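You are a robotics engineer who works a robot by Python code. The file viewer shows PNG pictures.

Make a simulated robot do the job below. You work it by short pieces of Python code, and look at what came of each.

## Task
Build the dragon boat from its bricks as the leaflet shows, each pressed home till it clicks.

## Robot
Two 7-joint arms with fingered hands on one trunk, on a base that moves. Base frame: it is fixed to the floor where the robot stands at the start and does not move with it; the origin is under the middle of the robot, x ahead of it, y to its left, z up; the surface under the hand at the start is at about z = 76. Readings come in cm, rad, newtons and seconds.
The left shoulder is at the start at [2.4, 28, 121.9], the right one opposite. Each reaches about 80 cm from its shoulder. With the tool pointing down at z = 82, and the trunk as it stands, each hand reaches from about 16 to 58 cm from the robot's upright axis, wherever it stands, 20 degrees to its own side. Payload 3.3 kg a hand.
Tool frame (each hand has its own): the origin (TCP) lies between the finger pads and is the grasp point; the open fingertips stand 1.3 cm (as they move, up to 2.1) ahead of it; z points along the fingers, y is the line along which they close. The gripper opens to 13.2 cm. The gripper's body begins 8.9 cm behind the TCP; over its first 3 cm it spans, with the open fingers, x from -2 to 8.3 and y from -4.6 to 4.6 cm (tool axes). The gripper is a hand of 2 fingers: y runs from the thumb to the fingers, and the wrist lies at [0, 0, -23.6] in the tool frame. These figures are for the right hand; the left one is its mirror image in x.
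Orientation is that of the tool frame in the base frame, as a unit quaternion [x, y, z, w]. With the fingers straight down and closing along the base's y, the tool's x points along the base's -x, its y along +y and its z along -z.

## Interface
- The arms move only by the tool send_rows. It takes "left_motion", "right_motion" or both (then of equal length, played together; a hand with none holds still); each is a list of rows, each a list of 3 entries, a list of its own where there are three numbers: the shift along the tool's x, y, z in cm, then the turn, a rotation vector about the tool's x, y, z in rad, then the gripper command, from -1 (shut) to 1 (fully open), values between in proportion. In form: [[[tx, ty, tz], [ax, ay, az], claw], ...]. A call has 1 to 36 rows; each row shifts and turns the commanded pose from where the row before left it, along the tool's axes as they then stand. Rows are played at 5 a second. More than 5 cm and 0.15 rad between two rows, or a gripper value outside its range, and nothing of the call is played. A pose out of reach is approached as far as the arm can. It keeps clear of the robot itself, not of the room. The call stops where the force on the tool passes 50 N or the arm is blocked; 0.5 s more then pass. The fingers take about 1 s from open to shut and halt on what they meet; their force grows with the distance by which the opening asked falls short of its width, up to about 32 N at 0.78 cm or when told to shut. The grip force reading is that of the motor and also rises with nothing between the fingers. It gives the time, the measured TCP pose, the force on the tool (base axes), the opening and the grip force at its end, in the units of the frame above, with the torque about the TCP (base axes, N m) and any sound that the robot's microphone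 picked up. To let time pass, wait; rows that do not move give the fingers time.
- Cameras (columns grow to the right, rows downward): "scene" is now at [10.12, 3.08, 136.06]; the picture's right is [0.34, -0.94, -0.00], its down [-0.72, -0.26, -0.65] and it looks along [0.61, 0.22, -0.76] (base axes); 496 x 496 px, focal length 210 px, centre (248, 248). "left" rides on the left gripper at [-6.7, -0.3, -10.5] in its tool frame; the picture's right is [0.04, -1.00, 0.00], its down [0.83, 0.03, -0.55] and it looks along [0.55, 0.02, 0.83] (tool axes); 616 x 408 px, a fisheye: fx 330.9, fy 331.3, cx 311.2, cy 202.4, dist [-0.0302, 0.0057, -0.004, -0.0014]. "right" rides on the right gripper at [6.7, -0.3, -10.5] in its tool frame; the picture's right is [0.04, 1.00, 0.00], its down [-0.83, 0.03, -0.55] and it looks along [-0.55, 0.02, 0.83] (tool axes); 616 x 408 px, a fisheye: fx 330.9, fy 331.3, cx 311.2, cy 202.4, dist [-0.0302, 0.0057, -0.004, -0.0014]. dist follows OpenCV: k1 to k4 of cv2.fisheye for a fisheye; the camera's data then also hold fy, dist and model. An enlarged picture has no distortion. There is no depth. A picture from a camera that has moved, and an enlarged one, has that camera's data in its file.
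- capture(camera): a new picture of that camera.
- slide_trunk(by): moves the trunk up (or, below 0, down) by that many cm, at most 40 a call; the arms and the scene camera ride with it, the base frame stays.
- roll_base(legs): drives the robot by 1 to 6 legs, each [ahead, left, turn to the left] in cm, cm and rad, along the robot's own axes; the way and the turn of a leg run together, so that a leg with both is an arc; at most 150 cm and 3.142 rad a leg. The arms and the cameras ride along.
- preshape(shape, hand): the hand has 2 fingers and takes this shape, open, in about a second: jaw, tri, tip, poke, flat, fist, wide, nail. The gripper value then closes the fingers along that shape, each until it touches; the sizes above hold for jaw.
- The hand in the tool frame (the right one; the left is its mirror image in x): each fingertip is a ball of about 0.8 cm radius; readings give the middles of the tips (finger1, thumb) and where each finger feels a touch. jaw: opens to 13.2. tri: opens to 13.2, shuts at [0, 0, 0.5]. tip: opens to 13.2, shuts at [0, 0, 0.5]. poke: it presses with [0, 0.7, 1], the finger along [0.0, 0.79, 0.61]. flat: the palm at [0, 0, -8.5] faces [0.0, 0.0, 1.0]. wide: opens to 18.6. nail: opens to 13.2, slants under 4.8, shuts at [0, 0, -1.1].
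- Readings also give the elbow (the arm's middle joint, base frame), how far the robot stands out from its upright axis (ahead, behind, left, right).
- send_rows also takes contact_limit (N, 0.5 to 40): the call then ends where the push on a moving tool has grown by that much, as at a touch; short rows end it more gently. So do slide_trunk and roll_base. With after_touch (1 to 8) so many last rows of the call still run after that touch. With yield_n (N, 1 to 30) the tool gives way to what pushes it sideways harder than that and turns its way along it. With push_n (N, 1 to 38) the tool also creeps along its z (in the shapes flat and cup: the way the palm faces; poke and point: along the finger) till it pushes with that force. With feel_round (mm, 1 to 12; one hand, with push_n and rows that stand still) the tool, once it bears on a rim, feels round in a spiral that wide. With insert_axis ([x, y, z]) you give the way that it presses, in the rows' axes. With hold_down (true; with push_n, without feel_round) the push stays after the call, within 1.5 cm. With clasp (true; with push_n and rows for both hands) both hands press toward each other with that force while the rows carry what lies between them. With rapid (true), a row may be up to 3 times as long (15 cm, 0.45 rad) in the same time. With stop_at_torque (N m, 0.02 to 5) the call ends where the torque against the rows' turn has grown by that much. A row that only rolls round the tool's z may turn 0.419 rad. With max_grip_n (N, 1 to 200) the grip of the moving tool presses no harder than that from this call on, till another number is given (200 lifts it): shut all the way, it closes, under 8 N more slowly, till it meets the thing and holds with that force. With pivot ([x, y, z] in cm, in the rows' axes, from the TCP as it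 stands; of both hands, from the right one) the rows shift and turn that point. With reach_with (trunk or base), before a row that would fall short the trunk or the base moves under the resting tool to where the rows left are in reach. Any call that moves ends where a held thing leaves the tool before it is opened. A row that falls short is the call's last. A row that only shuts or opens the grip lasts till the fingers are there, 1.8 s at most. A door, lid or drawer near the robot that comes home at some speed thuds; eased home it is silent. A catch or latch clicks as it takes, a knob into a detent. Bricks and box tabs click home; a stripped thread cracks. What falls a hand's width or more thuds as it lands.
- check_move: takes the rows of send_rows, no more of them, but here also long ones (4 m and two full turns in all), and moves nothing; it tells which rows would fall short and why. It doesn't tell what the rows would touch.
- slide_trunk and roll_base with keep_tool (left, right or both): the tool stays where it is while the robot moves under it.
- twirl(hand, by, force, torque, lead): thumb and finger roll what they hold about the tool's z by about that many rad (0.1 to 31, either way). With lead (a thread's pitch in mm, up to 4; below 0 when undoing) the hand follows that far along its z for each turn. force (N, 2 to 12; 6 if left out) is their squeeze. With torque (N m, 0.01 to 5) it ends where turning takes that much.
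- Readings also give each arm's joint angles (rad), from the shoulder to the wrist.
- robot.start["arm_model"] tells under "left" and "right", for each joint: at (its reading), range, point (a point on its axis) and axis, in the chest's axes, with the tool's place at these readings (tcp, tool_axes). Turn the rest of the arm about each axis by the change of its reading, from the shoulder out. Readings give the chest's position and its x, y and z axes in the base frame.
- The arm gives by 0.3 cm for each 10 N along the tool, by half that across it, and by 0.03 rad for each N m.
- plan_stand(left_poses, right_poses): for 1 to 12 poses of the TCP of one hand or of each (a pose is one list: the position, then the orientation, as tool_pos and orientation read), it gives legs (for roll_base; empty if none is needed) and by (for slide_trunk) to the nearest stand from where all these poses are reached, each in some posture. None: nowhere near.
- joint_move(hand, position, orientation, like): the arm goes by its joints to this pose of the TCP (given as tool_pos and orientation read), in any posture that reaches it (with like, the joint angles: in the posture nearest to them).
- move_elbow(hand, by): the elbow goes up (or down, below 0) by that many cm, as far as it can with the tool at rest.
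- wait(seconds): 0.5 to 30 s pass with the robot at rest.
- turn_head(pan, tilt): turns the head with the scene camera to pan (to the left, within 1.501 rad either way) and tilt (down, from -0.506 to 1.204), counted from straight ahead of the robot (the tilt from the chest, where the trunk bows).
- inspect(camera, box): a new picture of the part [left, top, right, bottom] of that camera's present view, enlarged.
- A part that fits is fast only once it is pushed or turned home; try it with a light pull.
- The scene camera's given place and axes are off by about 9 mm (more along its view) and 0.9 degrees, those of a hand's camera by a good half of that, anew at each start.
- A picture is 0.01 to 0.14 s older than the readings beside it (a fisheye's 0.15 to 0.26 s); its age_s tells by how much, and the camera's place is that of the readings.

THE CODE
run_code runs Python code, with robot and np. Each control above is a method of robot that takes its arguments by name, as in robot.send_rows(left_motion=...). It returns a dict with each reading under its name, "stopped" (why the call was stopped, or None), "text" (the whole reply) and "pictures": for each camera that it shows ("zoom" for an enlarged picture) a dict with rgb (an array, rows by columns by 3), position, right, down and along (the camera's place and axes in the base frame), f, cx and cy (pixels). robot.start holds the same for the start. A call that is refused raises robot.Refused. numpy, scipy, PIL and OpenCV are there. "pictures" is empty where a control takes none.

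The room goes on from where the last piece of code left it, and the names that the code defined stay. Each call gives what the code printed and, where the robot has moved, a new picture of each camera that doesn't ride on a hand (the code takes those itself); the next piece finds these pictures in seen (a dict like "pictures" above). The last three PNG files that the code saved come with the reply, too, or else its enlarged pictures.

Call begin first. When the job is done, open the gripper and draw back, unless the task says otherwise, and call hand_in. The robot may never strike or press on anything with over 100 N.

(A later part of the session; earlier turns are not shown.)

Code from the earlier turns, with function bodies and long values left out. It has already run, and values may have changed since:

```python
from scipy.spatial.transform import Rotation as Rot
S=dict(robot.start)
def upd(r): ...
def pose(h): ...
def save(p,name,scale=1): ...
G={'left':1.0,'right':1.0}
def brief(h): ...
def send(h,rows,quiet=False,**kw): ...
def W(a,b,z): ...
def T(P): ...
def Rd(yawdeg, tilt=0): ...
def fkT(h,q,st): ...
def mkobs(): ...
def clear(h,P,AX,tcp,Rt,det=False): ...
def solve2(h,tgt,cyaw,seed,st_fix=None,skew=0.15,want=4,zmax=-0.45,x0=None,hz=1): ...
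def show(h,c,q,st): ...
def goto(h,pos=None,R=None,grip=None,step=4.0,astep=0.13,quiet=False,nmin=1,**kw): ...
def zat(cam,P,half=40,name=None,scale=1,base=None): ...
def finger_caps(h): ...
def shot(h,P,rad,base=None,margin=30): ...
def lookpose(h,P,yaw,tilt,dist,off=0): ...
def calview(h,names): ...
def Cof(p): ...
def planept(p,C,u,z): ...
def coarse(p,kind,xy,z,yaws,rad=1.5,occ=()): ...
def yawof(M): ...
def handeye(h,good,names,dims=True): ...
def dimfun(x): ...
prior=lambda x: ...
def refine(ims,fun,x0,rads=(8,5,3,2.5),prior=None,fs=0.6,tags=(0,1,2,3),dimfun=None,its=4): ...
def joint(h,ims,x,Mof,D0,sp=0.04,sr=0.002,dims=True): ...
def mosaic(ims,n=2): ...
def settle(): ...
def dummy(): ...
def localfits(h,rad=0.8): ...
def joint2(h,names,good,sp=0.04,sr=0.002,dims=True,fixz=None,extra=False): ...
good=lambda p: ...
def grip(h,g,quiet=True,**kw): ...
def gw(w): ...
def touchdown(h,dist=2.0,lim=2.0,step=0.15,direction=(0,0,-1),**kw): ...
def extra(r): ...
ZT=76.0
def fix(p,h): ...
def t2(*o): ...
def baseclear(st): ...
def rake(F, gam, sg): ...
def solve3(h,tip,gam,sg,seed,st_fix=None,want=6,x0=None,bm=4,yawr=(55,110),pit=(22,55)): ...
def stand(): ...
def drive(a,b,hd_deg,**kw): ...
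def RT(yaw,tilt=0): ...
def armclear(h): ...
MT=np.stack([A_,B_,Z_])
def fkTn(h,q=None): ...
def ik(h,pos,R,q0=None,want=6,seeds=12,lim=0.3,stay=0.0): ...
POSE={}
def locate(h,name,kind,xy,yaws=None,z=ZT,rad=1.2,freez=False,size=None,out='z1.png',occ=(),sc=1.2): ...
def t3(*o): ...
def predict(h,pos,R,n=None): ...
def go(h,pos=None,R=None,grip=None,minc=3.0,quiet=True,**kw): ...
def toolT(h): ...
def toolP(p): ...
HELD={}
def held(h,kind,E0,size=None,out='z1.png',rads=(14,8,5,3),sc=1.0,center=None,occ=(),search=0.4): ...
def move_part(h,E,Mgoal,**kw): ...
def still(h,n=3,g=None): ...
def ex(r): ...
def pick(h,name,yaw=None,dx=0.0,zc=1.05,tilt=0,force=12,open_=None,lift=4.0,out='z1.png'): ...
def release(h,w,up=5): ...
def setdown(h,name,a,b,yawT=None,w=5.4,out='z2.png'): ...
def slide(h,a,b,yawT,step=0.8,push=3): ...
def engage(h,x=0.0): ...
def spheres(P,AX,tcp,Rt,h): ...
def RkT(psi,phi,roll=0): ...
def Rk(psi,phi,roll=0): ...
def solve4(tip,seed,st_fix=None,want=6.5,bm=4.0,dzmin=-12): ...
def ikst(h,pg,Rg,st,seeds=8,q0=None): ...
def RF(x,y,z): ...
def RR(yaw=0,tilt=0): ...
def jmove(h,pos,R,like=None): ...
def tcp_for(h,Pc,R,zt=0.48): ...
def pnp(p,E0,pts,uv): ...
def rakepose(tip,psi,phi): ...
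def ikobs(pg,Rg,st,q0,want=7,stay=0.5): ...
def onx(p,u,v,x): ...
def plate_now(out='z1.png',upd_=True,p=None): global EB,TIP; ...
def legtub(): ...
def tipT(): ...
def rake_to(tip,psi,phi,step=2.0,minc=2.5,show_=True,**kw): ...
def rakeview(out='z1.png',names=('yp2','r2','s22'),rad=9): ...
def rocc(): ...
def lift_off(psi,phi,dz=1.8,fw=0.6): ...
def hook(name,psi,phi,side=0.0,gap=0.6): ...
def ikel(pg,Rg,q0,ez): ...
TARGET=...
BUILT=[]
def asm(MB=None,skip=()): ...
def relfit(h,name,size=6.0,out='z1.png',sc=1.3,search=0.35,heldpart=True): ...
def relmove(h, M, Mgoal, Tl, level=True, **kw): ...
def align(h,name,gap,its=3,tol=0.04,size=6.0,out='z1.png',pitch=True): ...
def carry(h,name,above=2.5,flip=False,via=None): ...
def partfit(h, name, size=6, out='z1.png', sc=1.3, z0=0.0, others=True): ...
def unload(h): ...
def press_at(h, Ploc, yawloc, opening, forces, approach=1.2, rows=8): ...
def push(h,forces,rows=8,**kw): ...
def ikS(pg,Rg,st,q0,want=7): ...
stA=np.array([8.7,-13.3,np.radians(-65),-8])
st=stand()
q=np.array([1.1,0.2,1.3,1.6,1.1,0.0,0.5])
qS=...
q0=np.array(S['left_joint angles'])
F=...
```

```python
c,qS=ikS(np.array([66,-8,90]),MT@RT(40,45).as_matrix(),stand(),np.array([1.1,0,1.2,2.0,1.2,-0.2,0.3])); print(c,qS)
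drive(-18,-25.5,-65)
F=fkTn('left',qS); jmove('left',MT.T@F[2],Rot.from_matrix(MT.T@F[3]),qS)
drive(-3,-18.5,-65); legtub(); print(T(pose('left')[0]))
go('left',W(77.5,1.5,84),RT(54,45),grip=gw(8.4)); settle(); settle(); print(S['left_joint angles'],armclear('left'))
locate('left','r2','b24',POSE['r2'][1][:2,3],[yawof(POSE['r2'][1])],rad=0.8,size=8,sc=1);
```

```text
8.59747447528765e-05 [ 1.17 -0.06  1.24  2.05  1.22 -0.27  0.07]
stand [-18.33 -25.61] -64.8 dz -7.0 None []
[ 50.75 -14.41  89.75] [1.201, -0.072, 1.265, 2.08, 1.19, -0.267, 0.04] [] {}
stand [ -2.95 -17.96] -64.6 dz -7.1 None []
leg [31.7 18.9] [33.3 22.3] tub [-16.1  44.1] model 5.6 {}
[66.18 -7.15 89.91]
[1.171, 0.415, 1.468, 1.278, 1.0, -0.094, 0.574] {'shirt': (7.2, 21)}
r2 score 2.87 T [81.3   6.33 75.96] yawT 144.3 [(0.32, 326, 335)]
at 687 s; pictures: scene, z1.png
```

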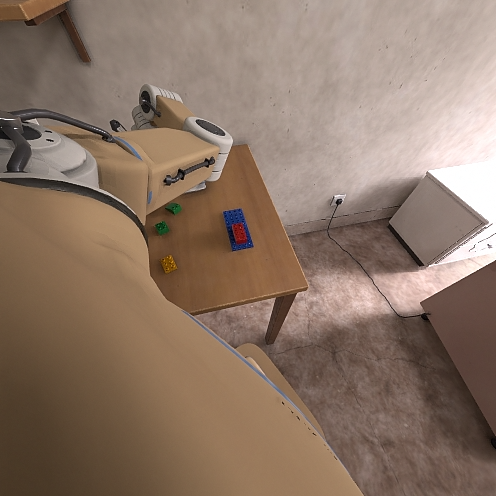

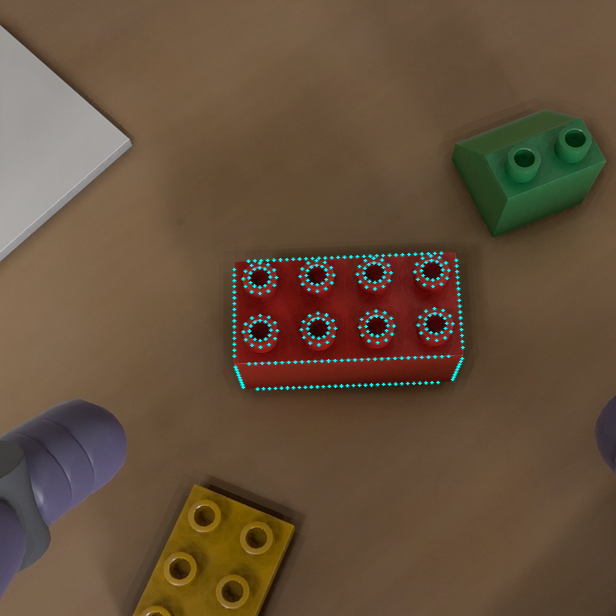

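```python
pick('left','r2',yaw=np.degrees(yawof(POSE['r2'][1]))-90,zc=1.25,tilt=45,force=18,open_=8.2,lift=5,out='z1.png')
print(armclear('left'),S['left_joint angles'])
```

```text
near {'table': (4.3, 22), 'shirt': (3.9, 18)}
near {'table': (4.0, 22), 'shirt': (3.7, 18)}
grip 5.69 17.7 ['left_touch: [[-0.08, 2.33, 0.39], [-0.05, -4.12, 0.49]]']
held b24 in tool [0.89 0.02 1.35] tilt(world x,y) [0.3 0.2] yawT 145.0 T [81.18  6.33 80.98] [(0.11, 118, 266)]
{'table': (9.0, 22), 'shirt': (7.5, 21)} [1.147, 0.616, 1.545, 0.998, 0.923, -0.045, 0.649]
at 698 s; pictures: scene, z1.png
```

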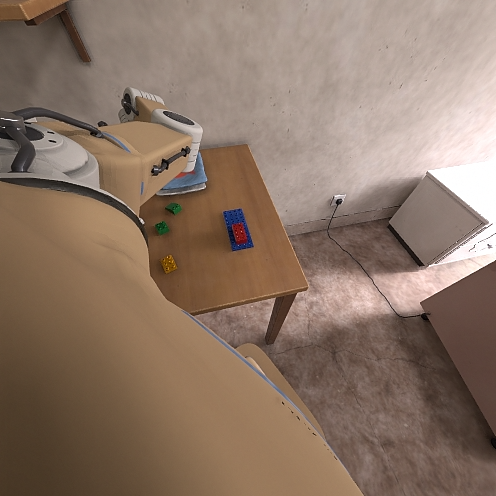

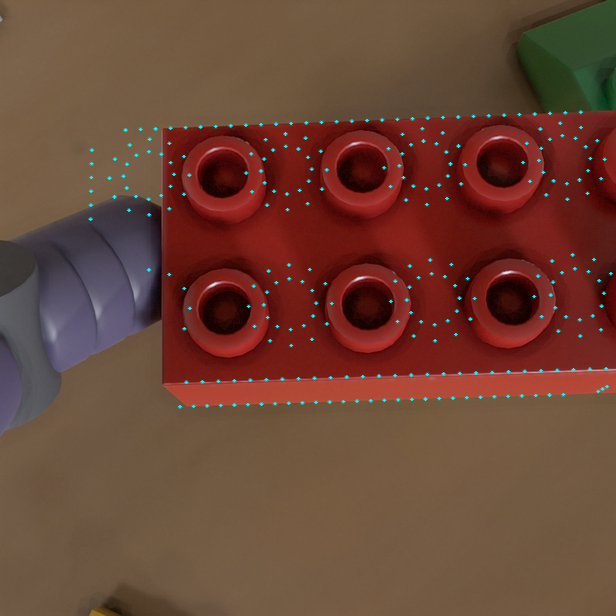

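```python
E=HELD['left'][1].copy(); E[1,3]-=0.9
E,M,p=held('left','b24',E,size=5,out=None)
go('left',W(70,-8,85),RT(35,45),step=2.5)
drive(-19,-26,-65); print(T(pose('left')[0]),S['left_joint angles'])
setdown('left','r2',54,-19,yawT=115,w=8.2,out='z2.png')
print(S['left_joint angles'])
```

```text
held b24 in tool [ 0.86 -0.85  1.31] tilt(world x,y) [ 0.1 -0.6] yawT 145.0 T [81.89  5.82 81.02] [(0.42, 316, 316)]
stand [-18.71 -26.01] -64.5 dz -7.0 None ['left_touch: [[0.03, 2.23, 0.46], [-0.03, -4.15, 0.56]]']
[ 53.98 -15.71  85.13] [1.105, -0.024, 1.363, 1.911, 1.072, -0.41, 0.19]
held b24 in tool [ 0.84 -0.87  1.3 ] tilt(world x,y) [-0.1 -0. ] yawT 115.1 T [ 54.   -19.02  75.96] [(0.36, 288, 288)]
[1.007, -0.106, 1.388, 1.965, 1.0, -0.59, 0.173]
at 711 s; pictures: scene, z2.png
```

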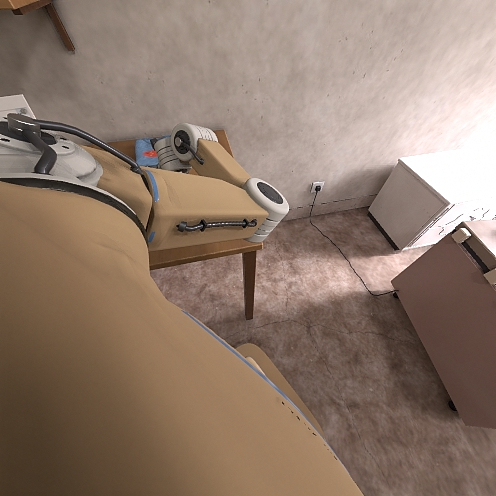

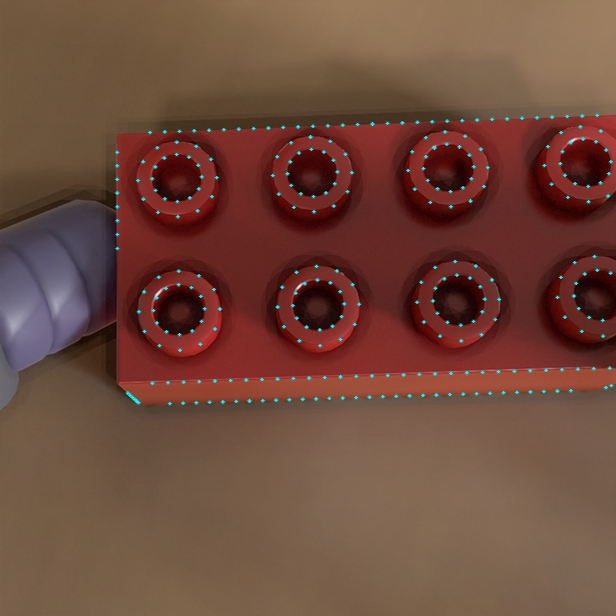

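```python
go('left',W(53,-17,88),RT(35,45),grip=gw(5.6))
drive(-2,-18.2,-65); legtub(); drive(8.7,-13.3,-65); legtub(); print(T(pose('left')[0]))
go('left',W(87,1.5,84),RT(75,45),step=2.5); settle(); print(S['left_joint angles'],armclear('left'))
locate('left','s22','s22',POSE['s22'][1][:2,3],[yawof(POSE['s22'][1])],rad=0.8,size=5,sc=1);
```

```text
stand [ -1.51 -18.51] -65.0 dz -7.1 None []
leg [30.5 18. ] [32.1 21.5] tub [-17.5  42.9] model 4.3 {}
stand [  8.92 -13.16] -64.6 dz -7.1 None []
leg [31.   6.1] [32.6  9.5] tub [-16.8  31.3] model 4.8 {}
[79.96 -4.38 88.31]
[1.4, 0.55, 1.625, 0.761, 1.122, 0.534, 1.061] {'shirt': (7.0, 21)}
s22 score 1.8 T [88.78  7.38 76.06] yawT 74.7 [(0.42, 163, 165)]
at 717 s; pictures: scene, z1.png
```

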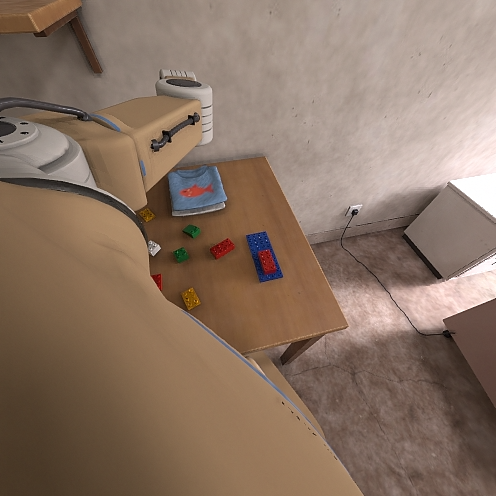

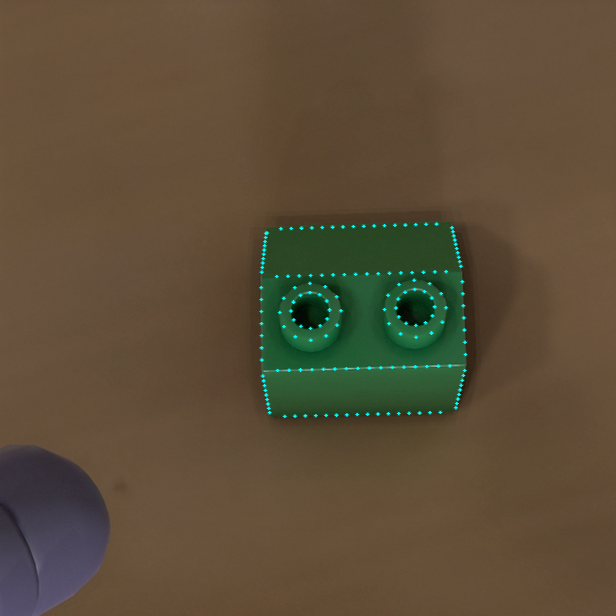

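```python
pick('left','s22',dx=-0.45,zc=1.15,tilt=45,force=14,lift=5,out='z1.png')
go('left',W(80,-4,87),RT(40,45),step=2.5)
drive(-2,-18.3,-65); drive(-28,-30,-65); print(T(pose('left')[0]),S['left_joint angles'])
setdown('left','s22',43.5,-18.5,yawT=25,w=5.4,out='z2.png')
```

```text
near {'table': (4.0, 22), 'shirt': (3.6, 18)}
near {'table': (3.8, 22), 'shirt': (3.4, 18)}
grip 2.82 14.0 ['left_touch: [[0.0, 1.57, 0.51], [0.02, -1.5, 0.34]]']
held s22 in tool [0.49 0.07 1.44] tilt(world x,y) [-0.1 -0.8] yawT 74.5 T [88.57  7.43 81.04] [(0.39, 134, 141)]
stand [ -2.08 -18.57] -64.6 dz -7.0 None ['left_touch: [[-0.09, 1.59, 0.44], [0.02, -1.51, 0.42]]']
stand [-27.66 -29.34] -64.3 dz -7.1 None ['left_touch: [[-0.09, 1.52, 0.5], [0.02, -1.5, 0.39]]']
[ 43.9  -19.9   87.04] [1.094, -0.051, 1.234, 1.918, 1.204, -0.298, 0.25]
held s22 in tool [0.44 0.08 1.43] tilt(world x,y) [-0.7 -0.5] yawT 25.0 T [ 43.31 -18.48  76.01] [(0.38, 137, 141)]
at 742 s; pictures: scene, z1.png, z2.png
```

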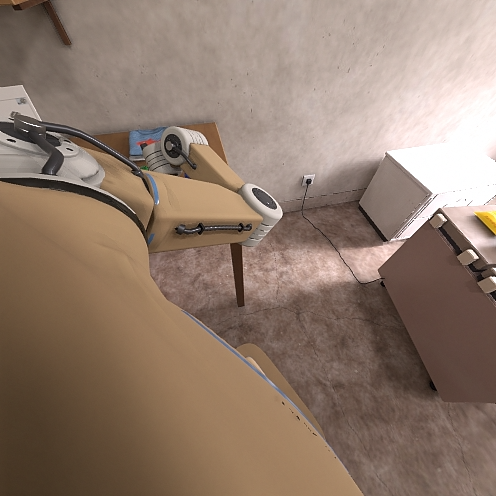

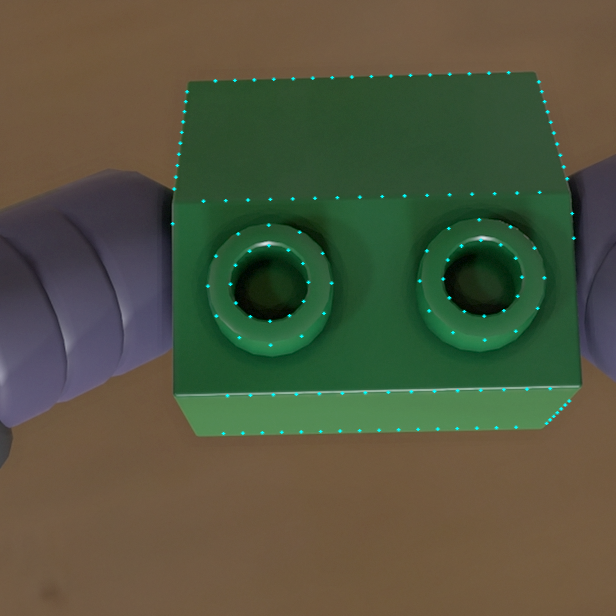

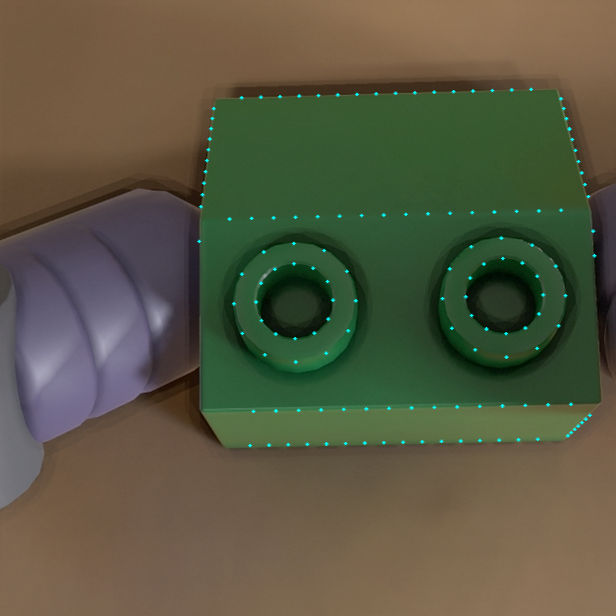

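```python
go('left',W(36,-24,94),RT(25,45))
r=upd(robot.slide_trunk(by=7)); 
jmove('left',RF(34,44,96),RR(200,0),[2.1,1.0,-2.2,1.9,-1.2,0.25,1.3])
drive(-12,-24,-55); drive(-7.5,-22,-55); legtub(); print(T(pose('left')[0]))
go('left',W(54,-20,84),RT(115,0),grip=gw(6)); settle(); settle(); print(S['left_joint angles'],armclear('left'))
locate('left','r2','b24',POSE['r2'][1][:2,3],[yawof(POSE['r2'][1])+d for d in (-0.05,0,0.05)],rad=1.0,sc=1);
```

```text
[ 26.79 -40.77  96.04] [2.321, 1.084, -2.375, 1.923, -1.326, 0.25, 1.091] [] {}
stand [-12.06 -24.42] -55.3 dz -0.2 None []
stand [ -6.96 -21.63] -55.2 dz -0.0 None []
leg [33.6 18.9] [35.8 22. ] tub [-9.4 51.5] model 7.4 {}
[ 48.13 -24.26  95.98]
[1.866, 1.203, -2.262, 1.623, -1.133, 0.07, 0.234] {}
r2 score 2.47 T [ 54.01 -19.01  76.04] yawT 114.9 [(0.31, 322, 322)]
at 760 s; pictures: scene, z1.png
```

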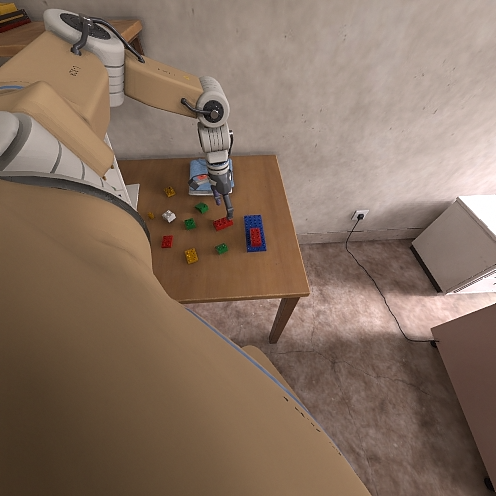

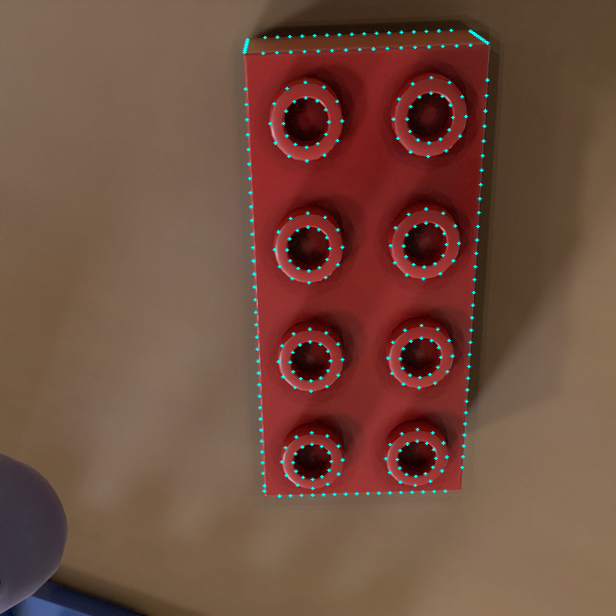

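```python
def align(h,name,gap,its=3,tol=0.04,size=6.0,out='z1.png',off=(0,0)):
    for i in range(its+1):
        rel,M,Mt,Tl,p=relfit(h,name,size=size,out=out)
        rv=Rot.from_matrix(rel[:3,:3]).as_rotvec()
        if i==its or (np.hypot(*(rel[:2,3]-off))<tol and abs(rel[2,3]-gap)<0.15 and abs(rv[2])<0.008 and np.hypot(*rv[:2])<0.025): break
        relmove(h,M,Mt@Tp(off[0],off[1],gap,0),Tl,contact_limit=4)
    return rel
pick('left','r2',zc=1.45,force=20,out=None)
carry('left','r2',above=3.2,flip=True)
rel=align('left','r2',2.8,size=7,off=(0.25,0),its=1,out=None)
rel=align('left','r2',0.8,size=7,off=(0.2,0),its=1,out=None)
rel=align('left','r2',0.75,size=7,off=(0.04,0),its=2)
```

```text
grip 2.8 19.8 ['left_touch: [[-0.03, 1.64, 0.38], [0.0, -1.47, 0.34]]']
held b24 in tool [-0.    0.12  1.86] tilt(world x,y) [-0.5 -0.2] yawT 114.9 T [ 53.89 -19.07  80.1 ] [(0.47, 294, 294)]
[1.491, 0.932, -1.845, 1.346, -1.199, 0.017, 1.393]
r2 rel xyz [-0.04  0.19  3.17] rot deg [-0.1  0.  -0.3] plate T [ 49.48 -29.94  76.  ] 0.3 [(0.29, 294, 294)] [(0.34, 416, 430)]
r2 rel xyz [ 0.26 -0.07  2.69] rot deg [0.  0.  0.2] plate T [ 49.44 -29.84  75.98] 0.4 [(0.33, 294, 294)] [(0.3, 428, 433)]
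r2 rel xyz [ 0.27 -0.07  2.69] rot deg [0.  0.  0.2] plate T [ 49.44 -29.84  75.98] 0.4 [(0.32, 294, 294)] [(0.33, 426, 431)]
r2 rel xyz [ 0.29 -0.02  0.86] rot deg [0.  0.1 0.2] plate T [ 49.49 -29.85  76.  ] 0.5 [(0.34, 294, 294)] [(0.31, 411, 415)]
r2 rel xyz [ 0.29 -0.03  0.86] rot deg [0.  0.1 0.2] plate T [ 49.49 -29.85  76.  ] 0.5 [(0.34, 293, 293)] [(0.32, 410, 415)]
r2 rel xyz [-0.   -0.06  0.8 ] rot deg [0.  0.4 0.1] plate T [ 49.48 -29.91  76.03] 0.5 [(0.32, 279, 292)] [(0.34, 410, 417)]
r2 rel xyz [0.1  0.01 0.68] rot deg [-0.  -0.5 -0.4] plate T [ 49.44 -29.89  76.05] 0.4 [(0.32, 277, 292)] [(0.31, 410, 415)]
at 778 s; pictures: scene, z1.png
```

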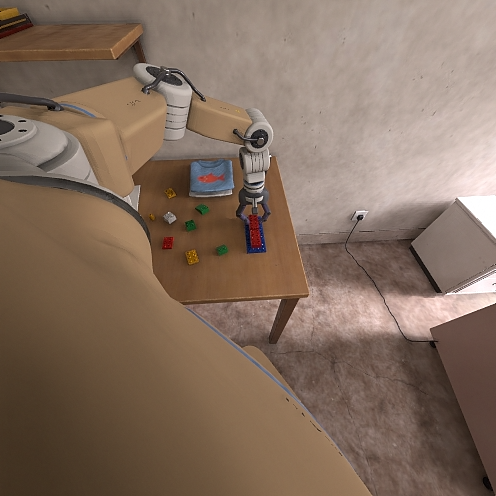

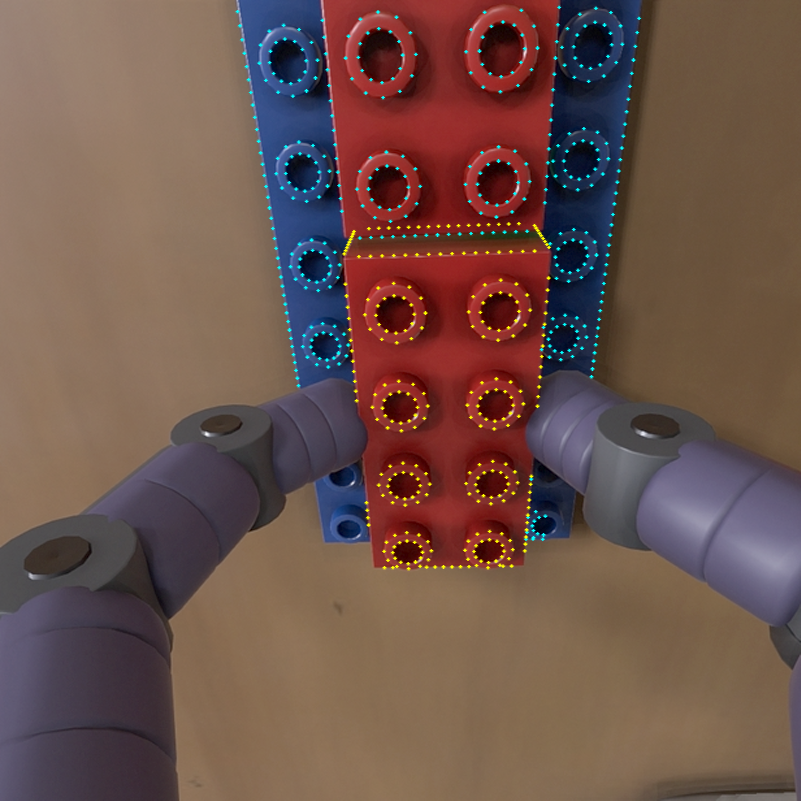

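```python
relmove('left',np.eye(4)@POSE['blue'][1],POSE['blue'][1]@Tp(-0.06,0,-0.1,0),toolT('left'))
r=touchdown('left',0.9,lim=3,step=0.1); settle(); print(ex(r),S['left_mean force'])
rel,*_=relfit('left','r2',size=7,out=None)
ok=push('left',(8,15))
rel,*_=relfit('left','r2',size=7)
```

```text
['left_touch: [[-0.04, 1.73, 0.43], [0.0, -1.49, 0.38]]', "stopped in row 5 (left hand): the force on the tool changed by as much as was asked; the commanded pose now lies on the row's line, as far along as the tool got"] [0.02, -0.03, -0.14]
r2 rel xyz [-0.01 -0.    0.34] rot deg [-0.2  0.2 -0.1] plate T [ 49.53 -29.83  75.99] 0.2 [(0.33, 265, 287)] [(0.37, 424, 426)]
8 [ 52.8  -29.65  78.81] [-0.18, 1.08, 6.53] 2.82 ['left_touch: [[0.0, 1.65, 0.38], [-0.06, -1.54, 0.4]]']
15 [ 52.72 -29.71  78.71] [-0.55, 1.86, 13.54] 2.87 ['left_touch: [[-0.05, 1.66, 0.39], [0.01, -1.48, 0.41]]']
r2 rel xyz [-0.01 -0.    0.28] rot deg [-0.7  0.1 -0. ] plate T [ 49.53 -29.83  76.12] 0.0 [(0.3, 266, 287)] [(0.36, 416, 421)]
at 784 s; pictures: scene, z1.png
```

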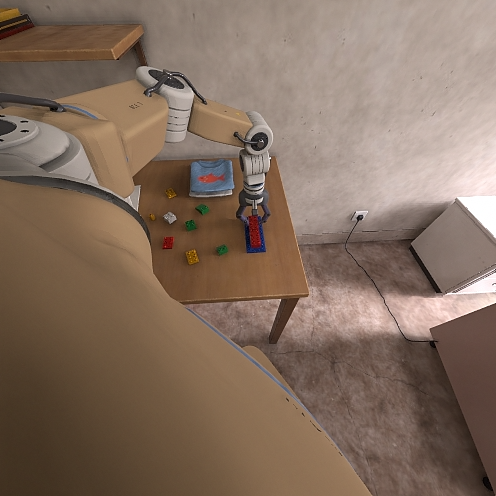

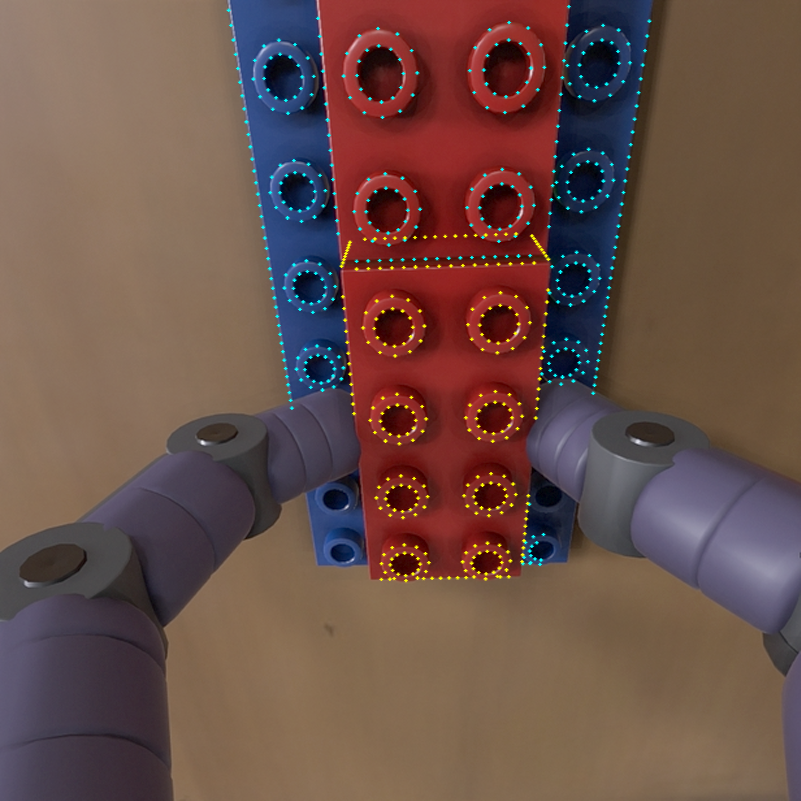

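```python
def ease(h):
    for i in range(3):
        r=upd(robot.wait(seconds=0.5)); f=S[h+'_mean force'][2]
        if f<3: break
        send(h,[[[0,0,-float(min(f*0.027,0.9))/3],[0,0,0],G[h]]]*3,quiet=True)
    return f
def letgo(h,w,up=3):
    ease(h); grip(h,gw(w)); settle(); go(h,pose(h)[0]+[0,0,up],step=1)
push('left',(19,),rows=5)
letgo('left',4.6)
ok=press_at('left',[3.2,0,2.56+0.25],90,1.45,(20,30,38))
ease('left'); go('left',pose('left')[0]+[0,0,4],step=1); grip('left',gw(7)); settle(); settle()
x=partfit('left','r2',z0=0.0,size=8); print(ok)
```

```text
19 [ 52.9  -29.67  78.59] [-1.54, 1.93, 16.6] 2.89 ['left_touch: [[0.01, 1.62, 0.43], [0.03, -1.6, 0.54]]']
touch at 0.05 ['left_touch: [[0.5, 1.84, 1.02], -]']
20 [ 52.7  -30.02  79.88] [-0.77, 1.85, 15.74] 1.74 ['left_touch: [[0.33, 1.41, 1.07], [0.15, -1.27, 0.94]]']
30 [ 52.69 -30.03  79.86] [-2.28, 3.96, 28.76] 1.82 ['left_touch: [[0.39, 1.41, 1.05], [0.25, -1.22, 1.07]]']
38 [ 52.71 -30.03  79.83] [-3.23, 5.57, 37.09] 1.92 ['left_touch: [[0.39, 1.36, 1.03], [0.23, -1.24, 1.05]]']
SHORT ["left joints allow a turn about the tool's z of: [2.967, -3.316]", 'stopped in row 3 (left hand): the held thing left the tool; the commanded pose is now the measured one']
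STOP stopped in row 3 (left hand): the held thing left the tool; the commanded pose is now the measured one left pos [59.82, -9.8, 80.94] q [0.82, -0.572, 0.0, 0.0] F [-0.8, -0.7, -0.3] T [0.02, -0.03, -0.02] w 1.55 gf 0.1 stop stopped in row 3 (left hand): the held thing left the tool; the commanded pose is now the measured one
r2 placed: xyz [ 0.01 -0.02  0.02] rot [ 1.6 -0.4  0.2] plate T [ 49.67 -30.02  76.01] 0.0 [(0.38, 1099, 1202)]
False
at 813 s; pictures: scene, z1.png
```

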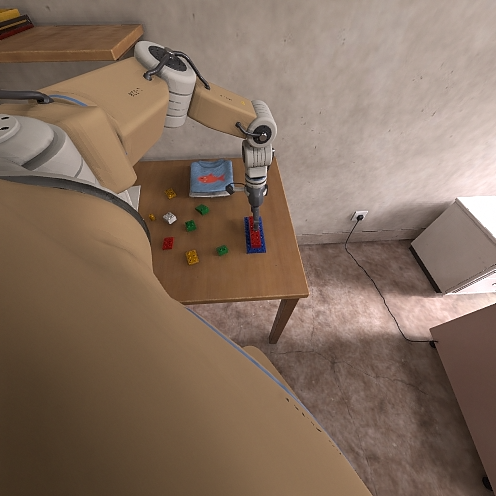

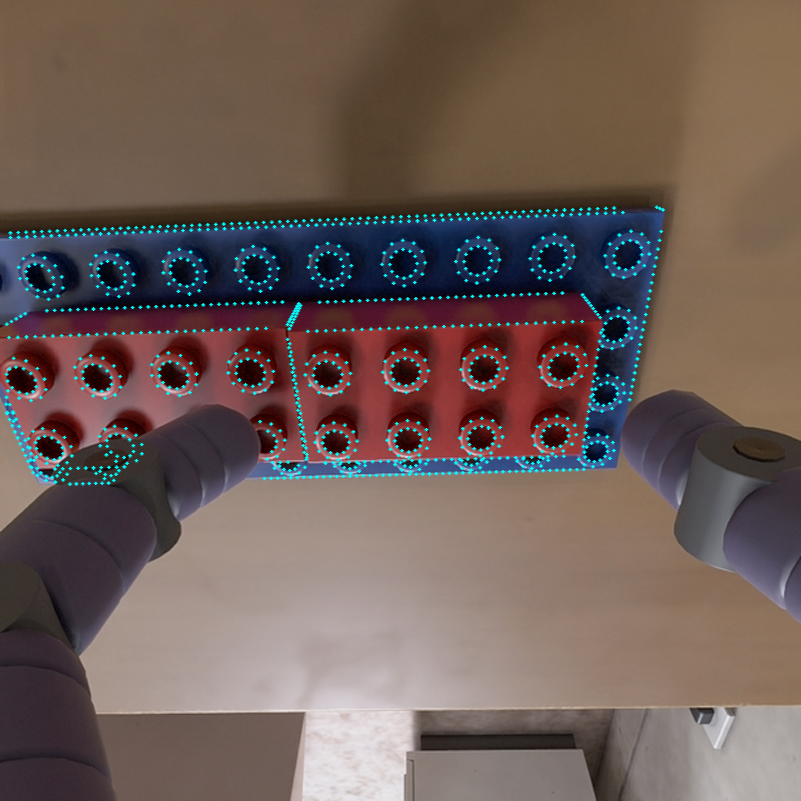

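```python
SOUNDS=[]
def upd(r):
    for k,v in r.items():
        if k not in ('pictures','text'): S[k]=v
    for l in r.get('text','').split('\n'):
        if l.startswith('heard'): SOUNDS.append((r.get('time_s'),l)); print('   >>',l)
    return r
go('left',pose('left')[0]+[0,0,1.5],step=1)
ok=press_at('left',[3.2,0.3,2.56],90,1.45,(15,25,35))
print(ok)
```

```text
touch at 0.19 ['left_touch: [[-0.46, 1.79, 1.12], [-0.48, -1.92, 1.15]]']
   >> heard: click
15 [ 52.81 -29.75  80.01] [-0.27, 1.11, 13.21] 1.22 ['left_touch: [[-0.17, 1.27, 1.29], [-0.24, -1.66, 1.38]]', 'heard: click']
True
at 822 s; pictures: scene
```

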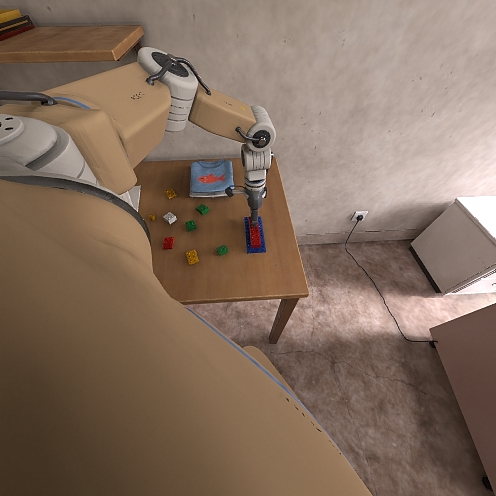

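```python
ease('left'); go('left',pose('left')[0]+[0,0,1.5],step=0.6); go('left',pose('left')[0]+[0,0,3],step=1.5); grip('left',gw(7)); settle(); settle()
x=partfit('left','r2',z0=0.0,size=8,out=None); BUILT.append('r2')
go('left',W(42,-12,84),RT(198,0))
upd(robot.preshape(shape='nail',hand='left')); G['left']=1; grip('left',gw(4.3)); settle(); settle()
go('left',W(41.2,-8.8,81),RT(198,0)); settle()
locate('left','yp1','p23',[41.69,6.07],[0.677],rad=0.6,sc=1); print(S['left_fingertips'],S['left_width'],S['left_joint angles'])
```

```text
r2 placed: xyz [ 0.01 -0.02 -0.01] rot [ 0.1 -0.3  0.2] plate T [ 49.58 -29.69  76.01] 0.0 [(0.35, 1188, 1244)]
yp1 score 2.32 T [41.46 -8.82 75.99] yawT 18.4 [(0.44, 245, 245)]
[[0.02, 2.87, -1.11], [0.05, -3.02, -1.11]] 4.11 [1.353, 1.655, -1.911, 2.213, -1.077, -0.316, 1.752]
at 840 s; pictures: scene, z1.png
```

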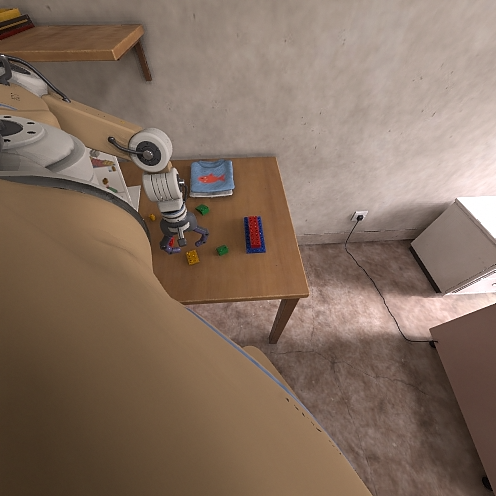

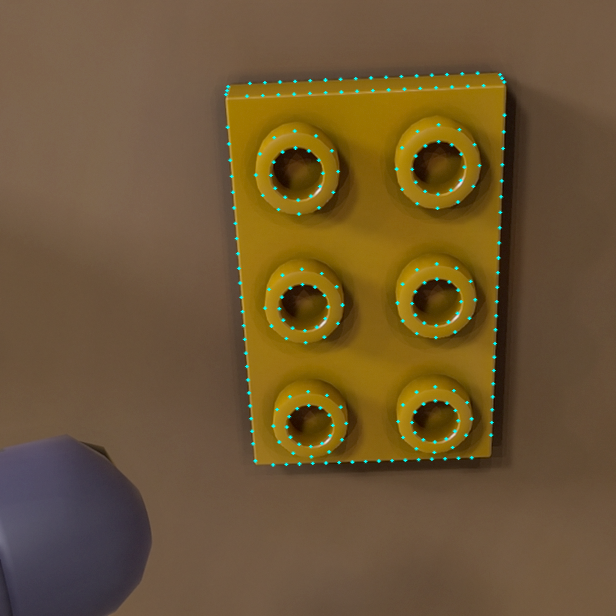

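```python
def naildown(h,name,yaw,dx=0.0):
    kind,M=POSE[name]; R=Rd(yaw,0); Pc=ap(M,[dx,0,0]); Pc[2]=77.3
    go(h,Pc+R.apply([0,0.06,0])+[0,0,0.8],R,step=1.5); settle(); go(h,Pc+R.apply([0,0.06,0])-[0,0,0.6],R,step=0.5,contact_limit=3); settle()
    r=touchdown(h,1.4,lim=2,step=0.1); settle(); print(T(pose(h)[0]),S[h+'_mean force'],ex(r))
naildown('left','yp1',np.degrees(yawof(POSE['yp1'][1]))+180)
r=send('left',still('left',4),quiet=True,push_n=3); print(T(pose('left')[0]),S['left_mean force'],ex(r))
p=shot('left',POSE['yp1'][1][:3,3],5); save(p,'z1.png')
```

```text
[41.26 -8.77 75.69] [0.43, 0.0, 1.35] ['left_touch: [[-0.11, 2.53, -0.29], -]', "stopped in row 12 (left hand): the force on the tool changed by as much as was asked; the commanded pose now lies on the row's line, as far along as the tool got"]
[41.27 -8.77 75.68] [0.14, -0.56, 2.38] ['left_touch: [[-0.14, 2.46, -0.2], -]']
at 847 s; pictures: scene, z1.png
```

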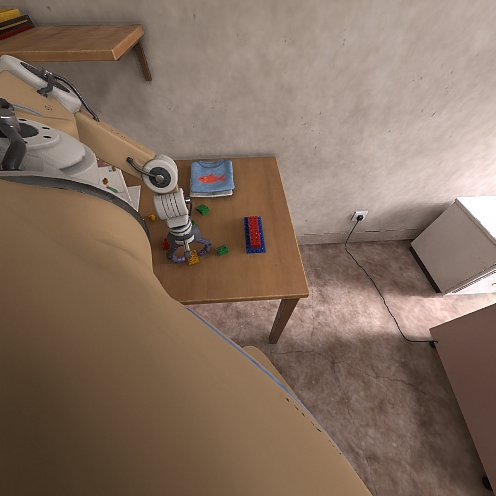

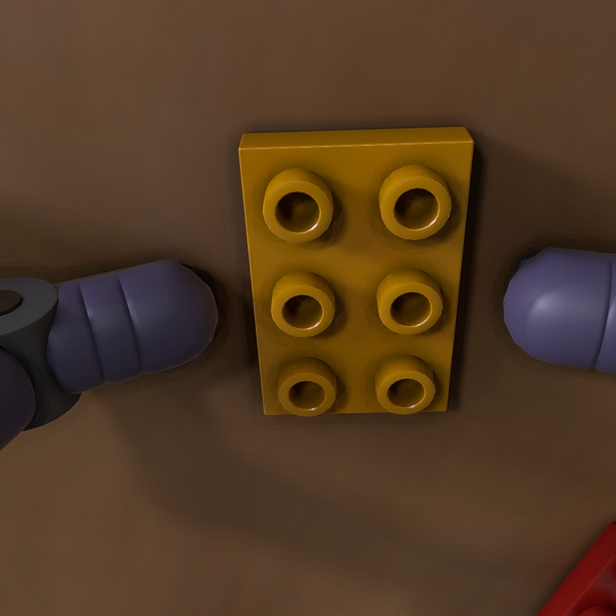

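```python
r=send('left',[[[0,0,0.02],[-0.01,0,0],G['left']]]+still('left',3),quiet=True,push_n=3); print(T(pose('left')[0]),S['left_mean force'],ex(r))
r=send('left',still('left',6,-1),quiet=True,push_n=3,max_grip_n=5); print(brief('left'),S['left_fingertips'],ex(r))
E0=np.linalg.inv(toolT('left'))@POSE['yp1'][1]
r=send('left',[[[0,0,-0.4],[0,0,0],-1]]*4,quiet=True); print(brief('left'),S['left_fingertips'],ex(r))
r=upd(robot.wait(seconds=1)); print(S['left_width'],S['left_grip_force'],ex(r))
E,M,p=held('left','p23',E0,size=4)
```

```text
[41.38 -8.7  75.7 ] [-0.2, -0.21, 2.95] ['left_touch: [[-0.03, 2.52, -0.25], [0.08, -3.06, -0.24]]']
left pos [41.83, 6.26, 75.71] q [0.943, 0.333, 0.001, 0.004] F [0.6, 0.6, 4.1] T [0.01, 0.01, -0.01] w 2.77 gf 5.2 stop None [[0.03, 2.02, -1.15], [-0.05, -2.31, -1.16]] ['left_touch: [[-0.01, 1.4, -1.01], [-0.03, -1.82, -0.87]]']
left pos [41.94, 5.98, 77.15] q [0.943, 0.333, 0.001, 0.005] F [0.1, 0.5, -0.2] T [0.01, 0.0, 0.02] w 2.56 gf 5.2 stop None [[0.0, 1.92, -1.1], [-0.05, -2.31, -1.16]] ['left_touch: [[-0.06, 1.37, -0.39], [0.01, -1.75, -0.4]]']
2.56 4.5 ['left_touch: [[-0.01, 1.39, -0.43], [0.03, -1.67, -0.41]]']
held p23 in tool [-0.27 -0.12 -0.01] tilt(world x,y) [-0.4 -0.1] yawT 18.5 T [41.14 -8.83 77.24] [(0.34, 218, 220)]
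at 852 s; pictures: scene, z1.png
```

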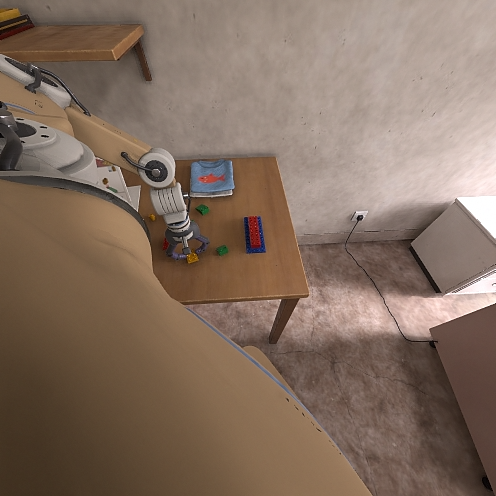

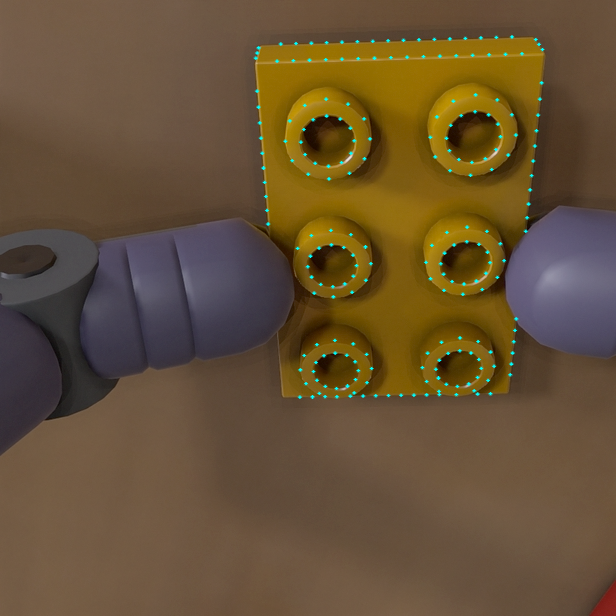

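```python
def carry(h,name,above=2.5,flip=False,step=3):
    kind,E=HELD[h]; Mt=POSE['blue'][1]@TARGET[name][1]@Tp(0,0,0,np.pi*flip); M=toolT(h)@E
    top=max([1.92]+[TARGET[n][1][2,3]+body(TARGET[n][0])[2] for n in BUILT])+0.42+ZT
    zs=max(M[2,3],top+1.8,Mt[2,3]+above)
    if zs>M[2,3]+0.3: go(h,pose(h)[0]+[0,0,zs-M[2,3]],step=min(step,2)/1.5)
    move_part(h,E,Tp(0,0,zs-Mt[2,3],0)@Mt,step=step,astep=0.1)
    if zs>Mt[2,3]+above+0.2: move_part(h,E,Tp(0,0,above,0)@Mt,step=1.2)
    settle(); print(S[h+'_joint angles'],S[h+'_width'])
carry('left','yp1',above=2.0,step=1.8)
rel=align('left','yp1',0.8,size=6)
```

```text
[1.435, 0.937, -1.81, 1.703, -1.213, -0.131, 1.714] 2.4
yp1 rel xyz [-0.17 -0.07  1.85] rot deg [ 2.9 -0.1 -0.3] plate T [ 49.64 -29.71  76.11] -0.1 [(0.28, 214, 214)] [(0.46, 763, 792)]
yp1 rel xyz [ 0.04 -0.03  0.8 ] rot deg [ 0.2 -0.2  0.2] plate T [ 49.75 -29.79  76.  ] 0.0 [(0.31, 214, 214)] [(0.42, 782, 806)]
yp1 rel xyz [0.03 0.08 0.7 ] rot deg [-3.3  0.4 -0.2] plate T [ 49.44 -29.74  76.1 ] -0.0 [(0.32, 218, 219)] [(0.43, 805, 833)]
yp1 rel xyz [-0.03  0.02  0.86] rot deg [-0.8 -0.2  0.1] plate T [ 49.66 -29.72  76.1 ] -0.1 [(0.31, 219, 219)] [(0.45, 788, 807)]
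at 861 s; pictures: scene, z1.png
```

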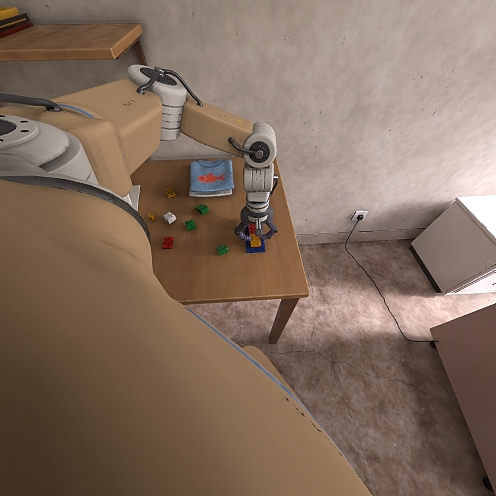

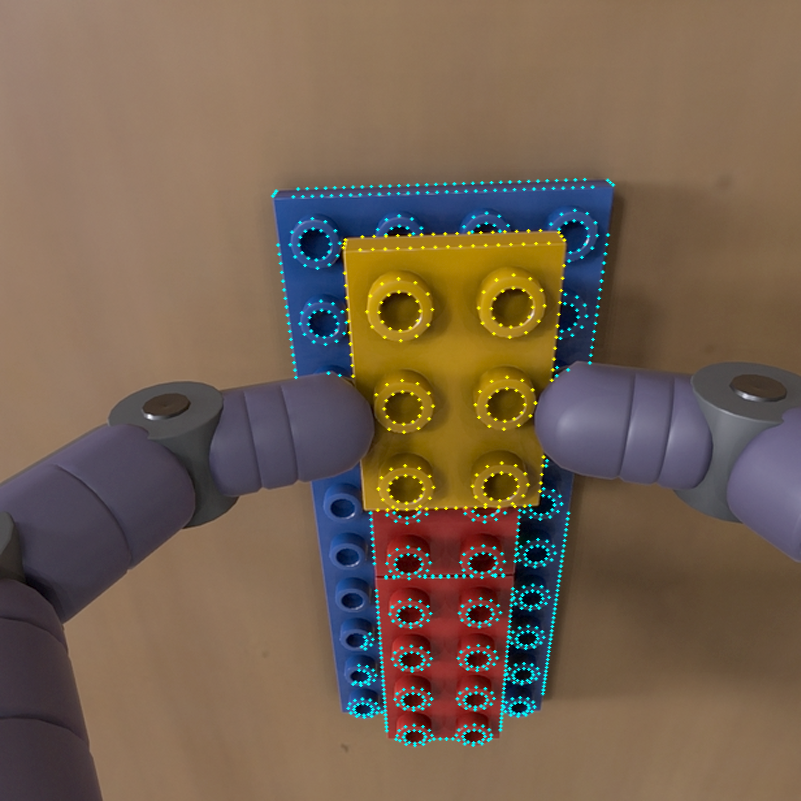

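```python
r=touchdown('left',1.0,lim=2,step=0.1); settle(); print(ex(r),S['left_mean force'])
rel,*_=relfit('left','yp1',size=6,out=None)
ok=push('left',(4,),rows=5)
rel,*_=relfit('left','yp1',size=6)
```

```text
['left_touch: [[-0.02, 1.51, -0.29], [0.0, -1.7, -0.32]]', "stopped in row 7 (left hand): the force on the tool changed by as much as was asked; the commanded pose now lies on the row's line, as far along as the tool got"] [-0.28, -0.1, -0.24]
yp1 rel xyz [-0.09 -0.01  0.4 ] rot deg [ 0.3 -0.5  0. ] plate T [ 49.66 -29.67  76.11] -0.0 [(0.3, 214, 215)] [(0.47, 799, 818)]
4 [ 44.27 -29.83  78.97] [-0.05, 0.32, 2.84] 2.43 ['left_touch: [[0.01, 1.43, -0.32], [0.08, -1.71, -0.37]]']
yp1 rel xyz [-0.07 -0.04  0.35] rot deg [-0.1 -0.9  0. ] plate T [ 49.61 -29.64  76.09] 0.1 [(0.32, 213, 215)] [(0.47, 795, 818)]
at 865 s; pictures: scene, z1.png
```

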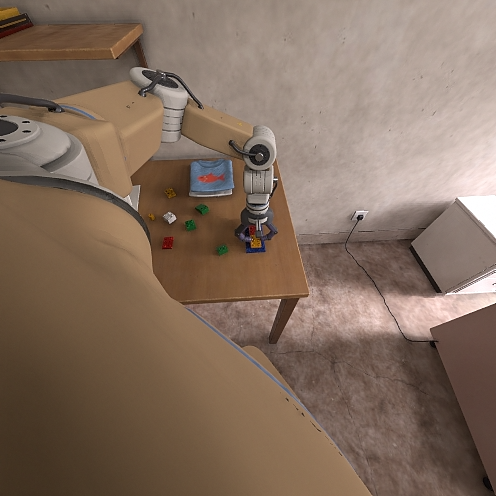

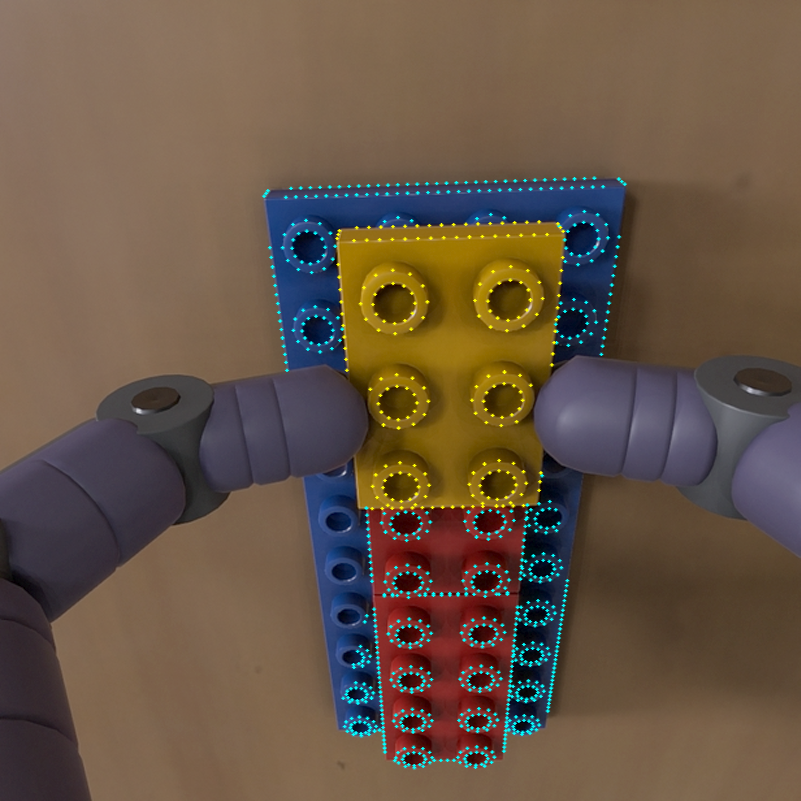

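```python
def nudge(h,rel,f=3,gain=1.2):
    d=POSE['blue'][1][:3,:3]@np.array([-rel[0,3],-rel[1,3],0])*gain; t=pose(h)[1].inv().apply(d)
    return send(h,[[list(map(float,t/2)),[0,0,0],G[h]]]*2+still(h,3),quiet=True,push_n=f)
nudge('left',rel); rel,*_=relfit('left','yp1',size=6,out=None)
ok=push('left',(7,),rows=5)
rel,*_=relfit('left','yp1',size=6)
```

```text
yp1 rel xyz [-0.08 -0.04  0.36] rot deg [-0.1 -0.9 -0. ] plate T [ 49.61 -29.64  76.09] 0.1 [(0.29, 215, 215)] [(0.46, 800, 819)]
7 [ 44.26 -29.82  78.94] [-0.01, -0.12, 5.46] 2.45 ['left_touch: [[0.0, 1.53, -0.43], [0.0, -1.67, -0.41]]']
yp1 rel xyz [-0.07 -0.04  0.35] rot deg [-0.1 -1.1 -0. ] plate T [ 49.61 -29.65  76.08] 0.1 [(0.31, 214, 215)] [(0.47, 800, 818)]
at 868 s; pictures: scene, z1.png
```

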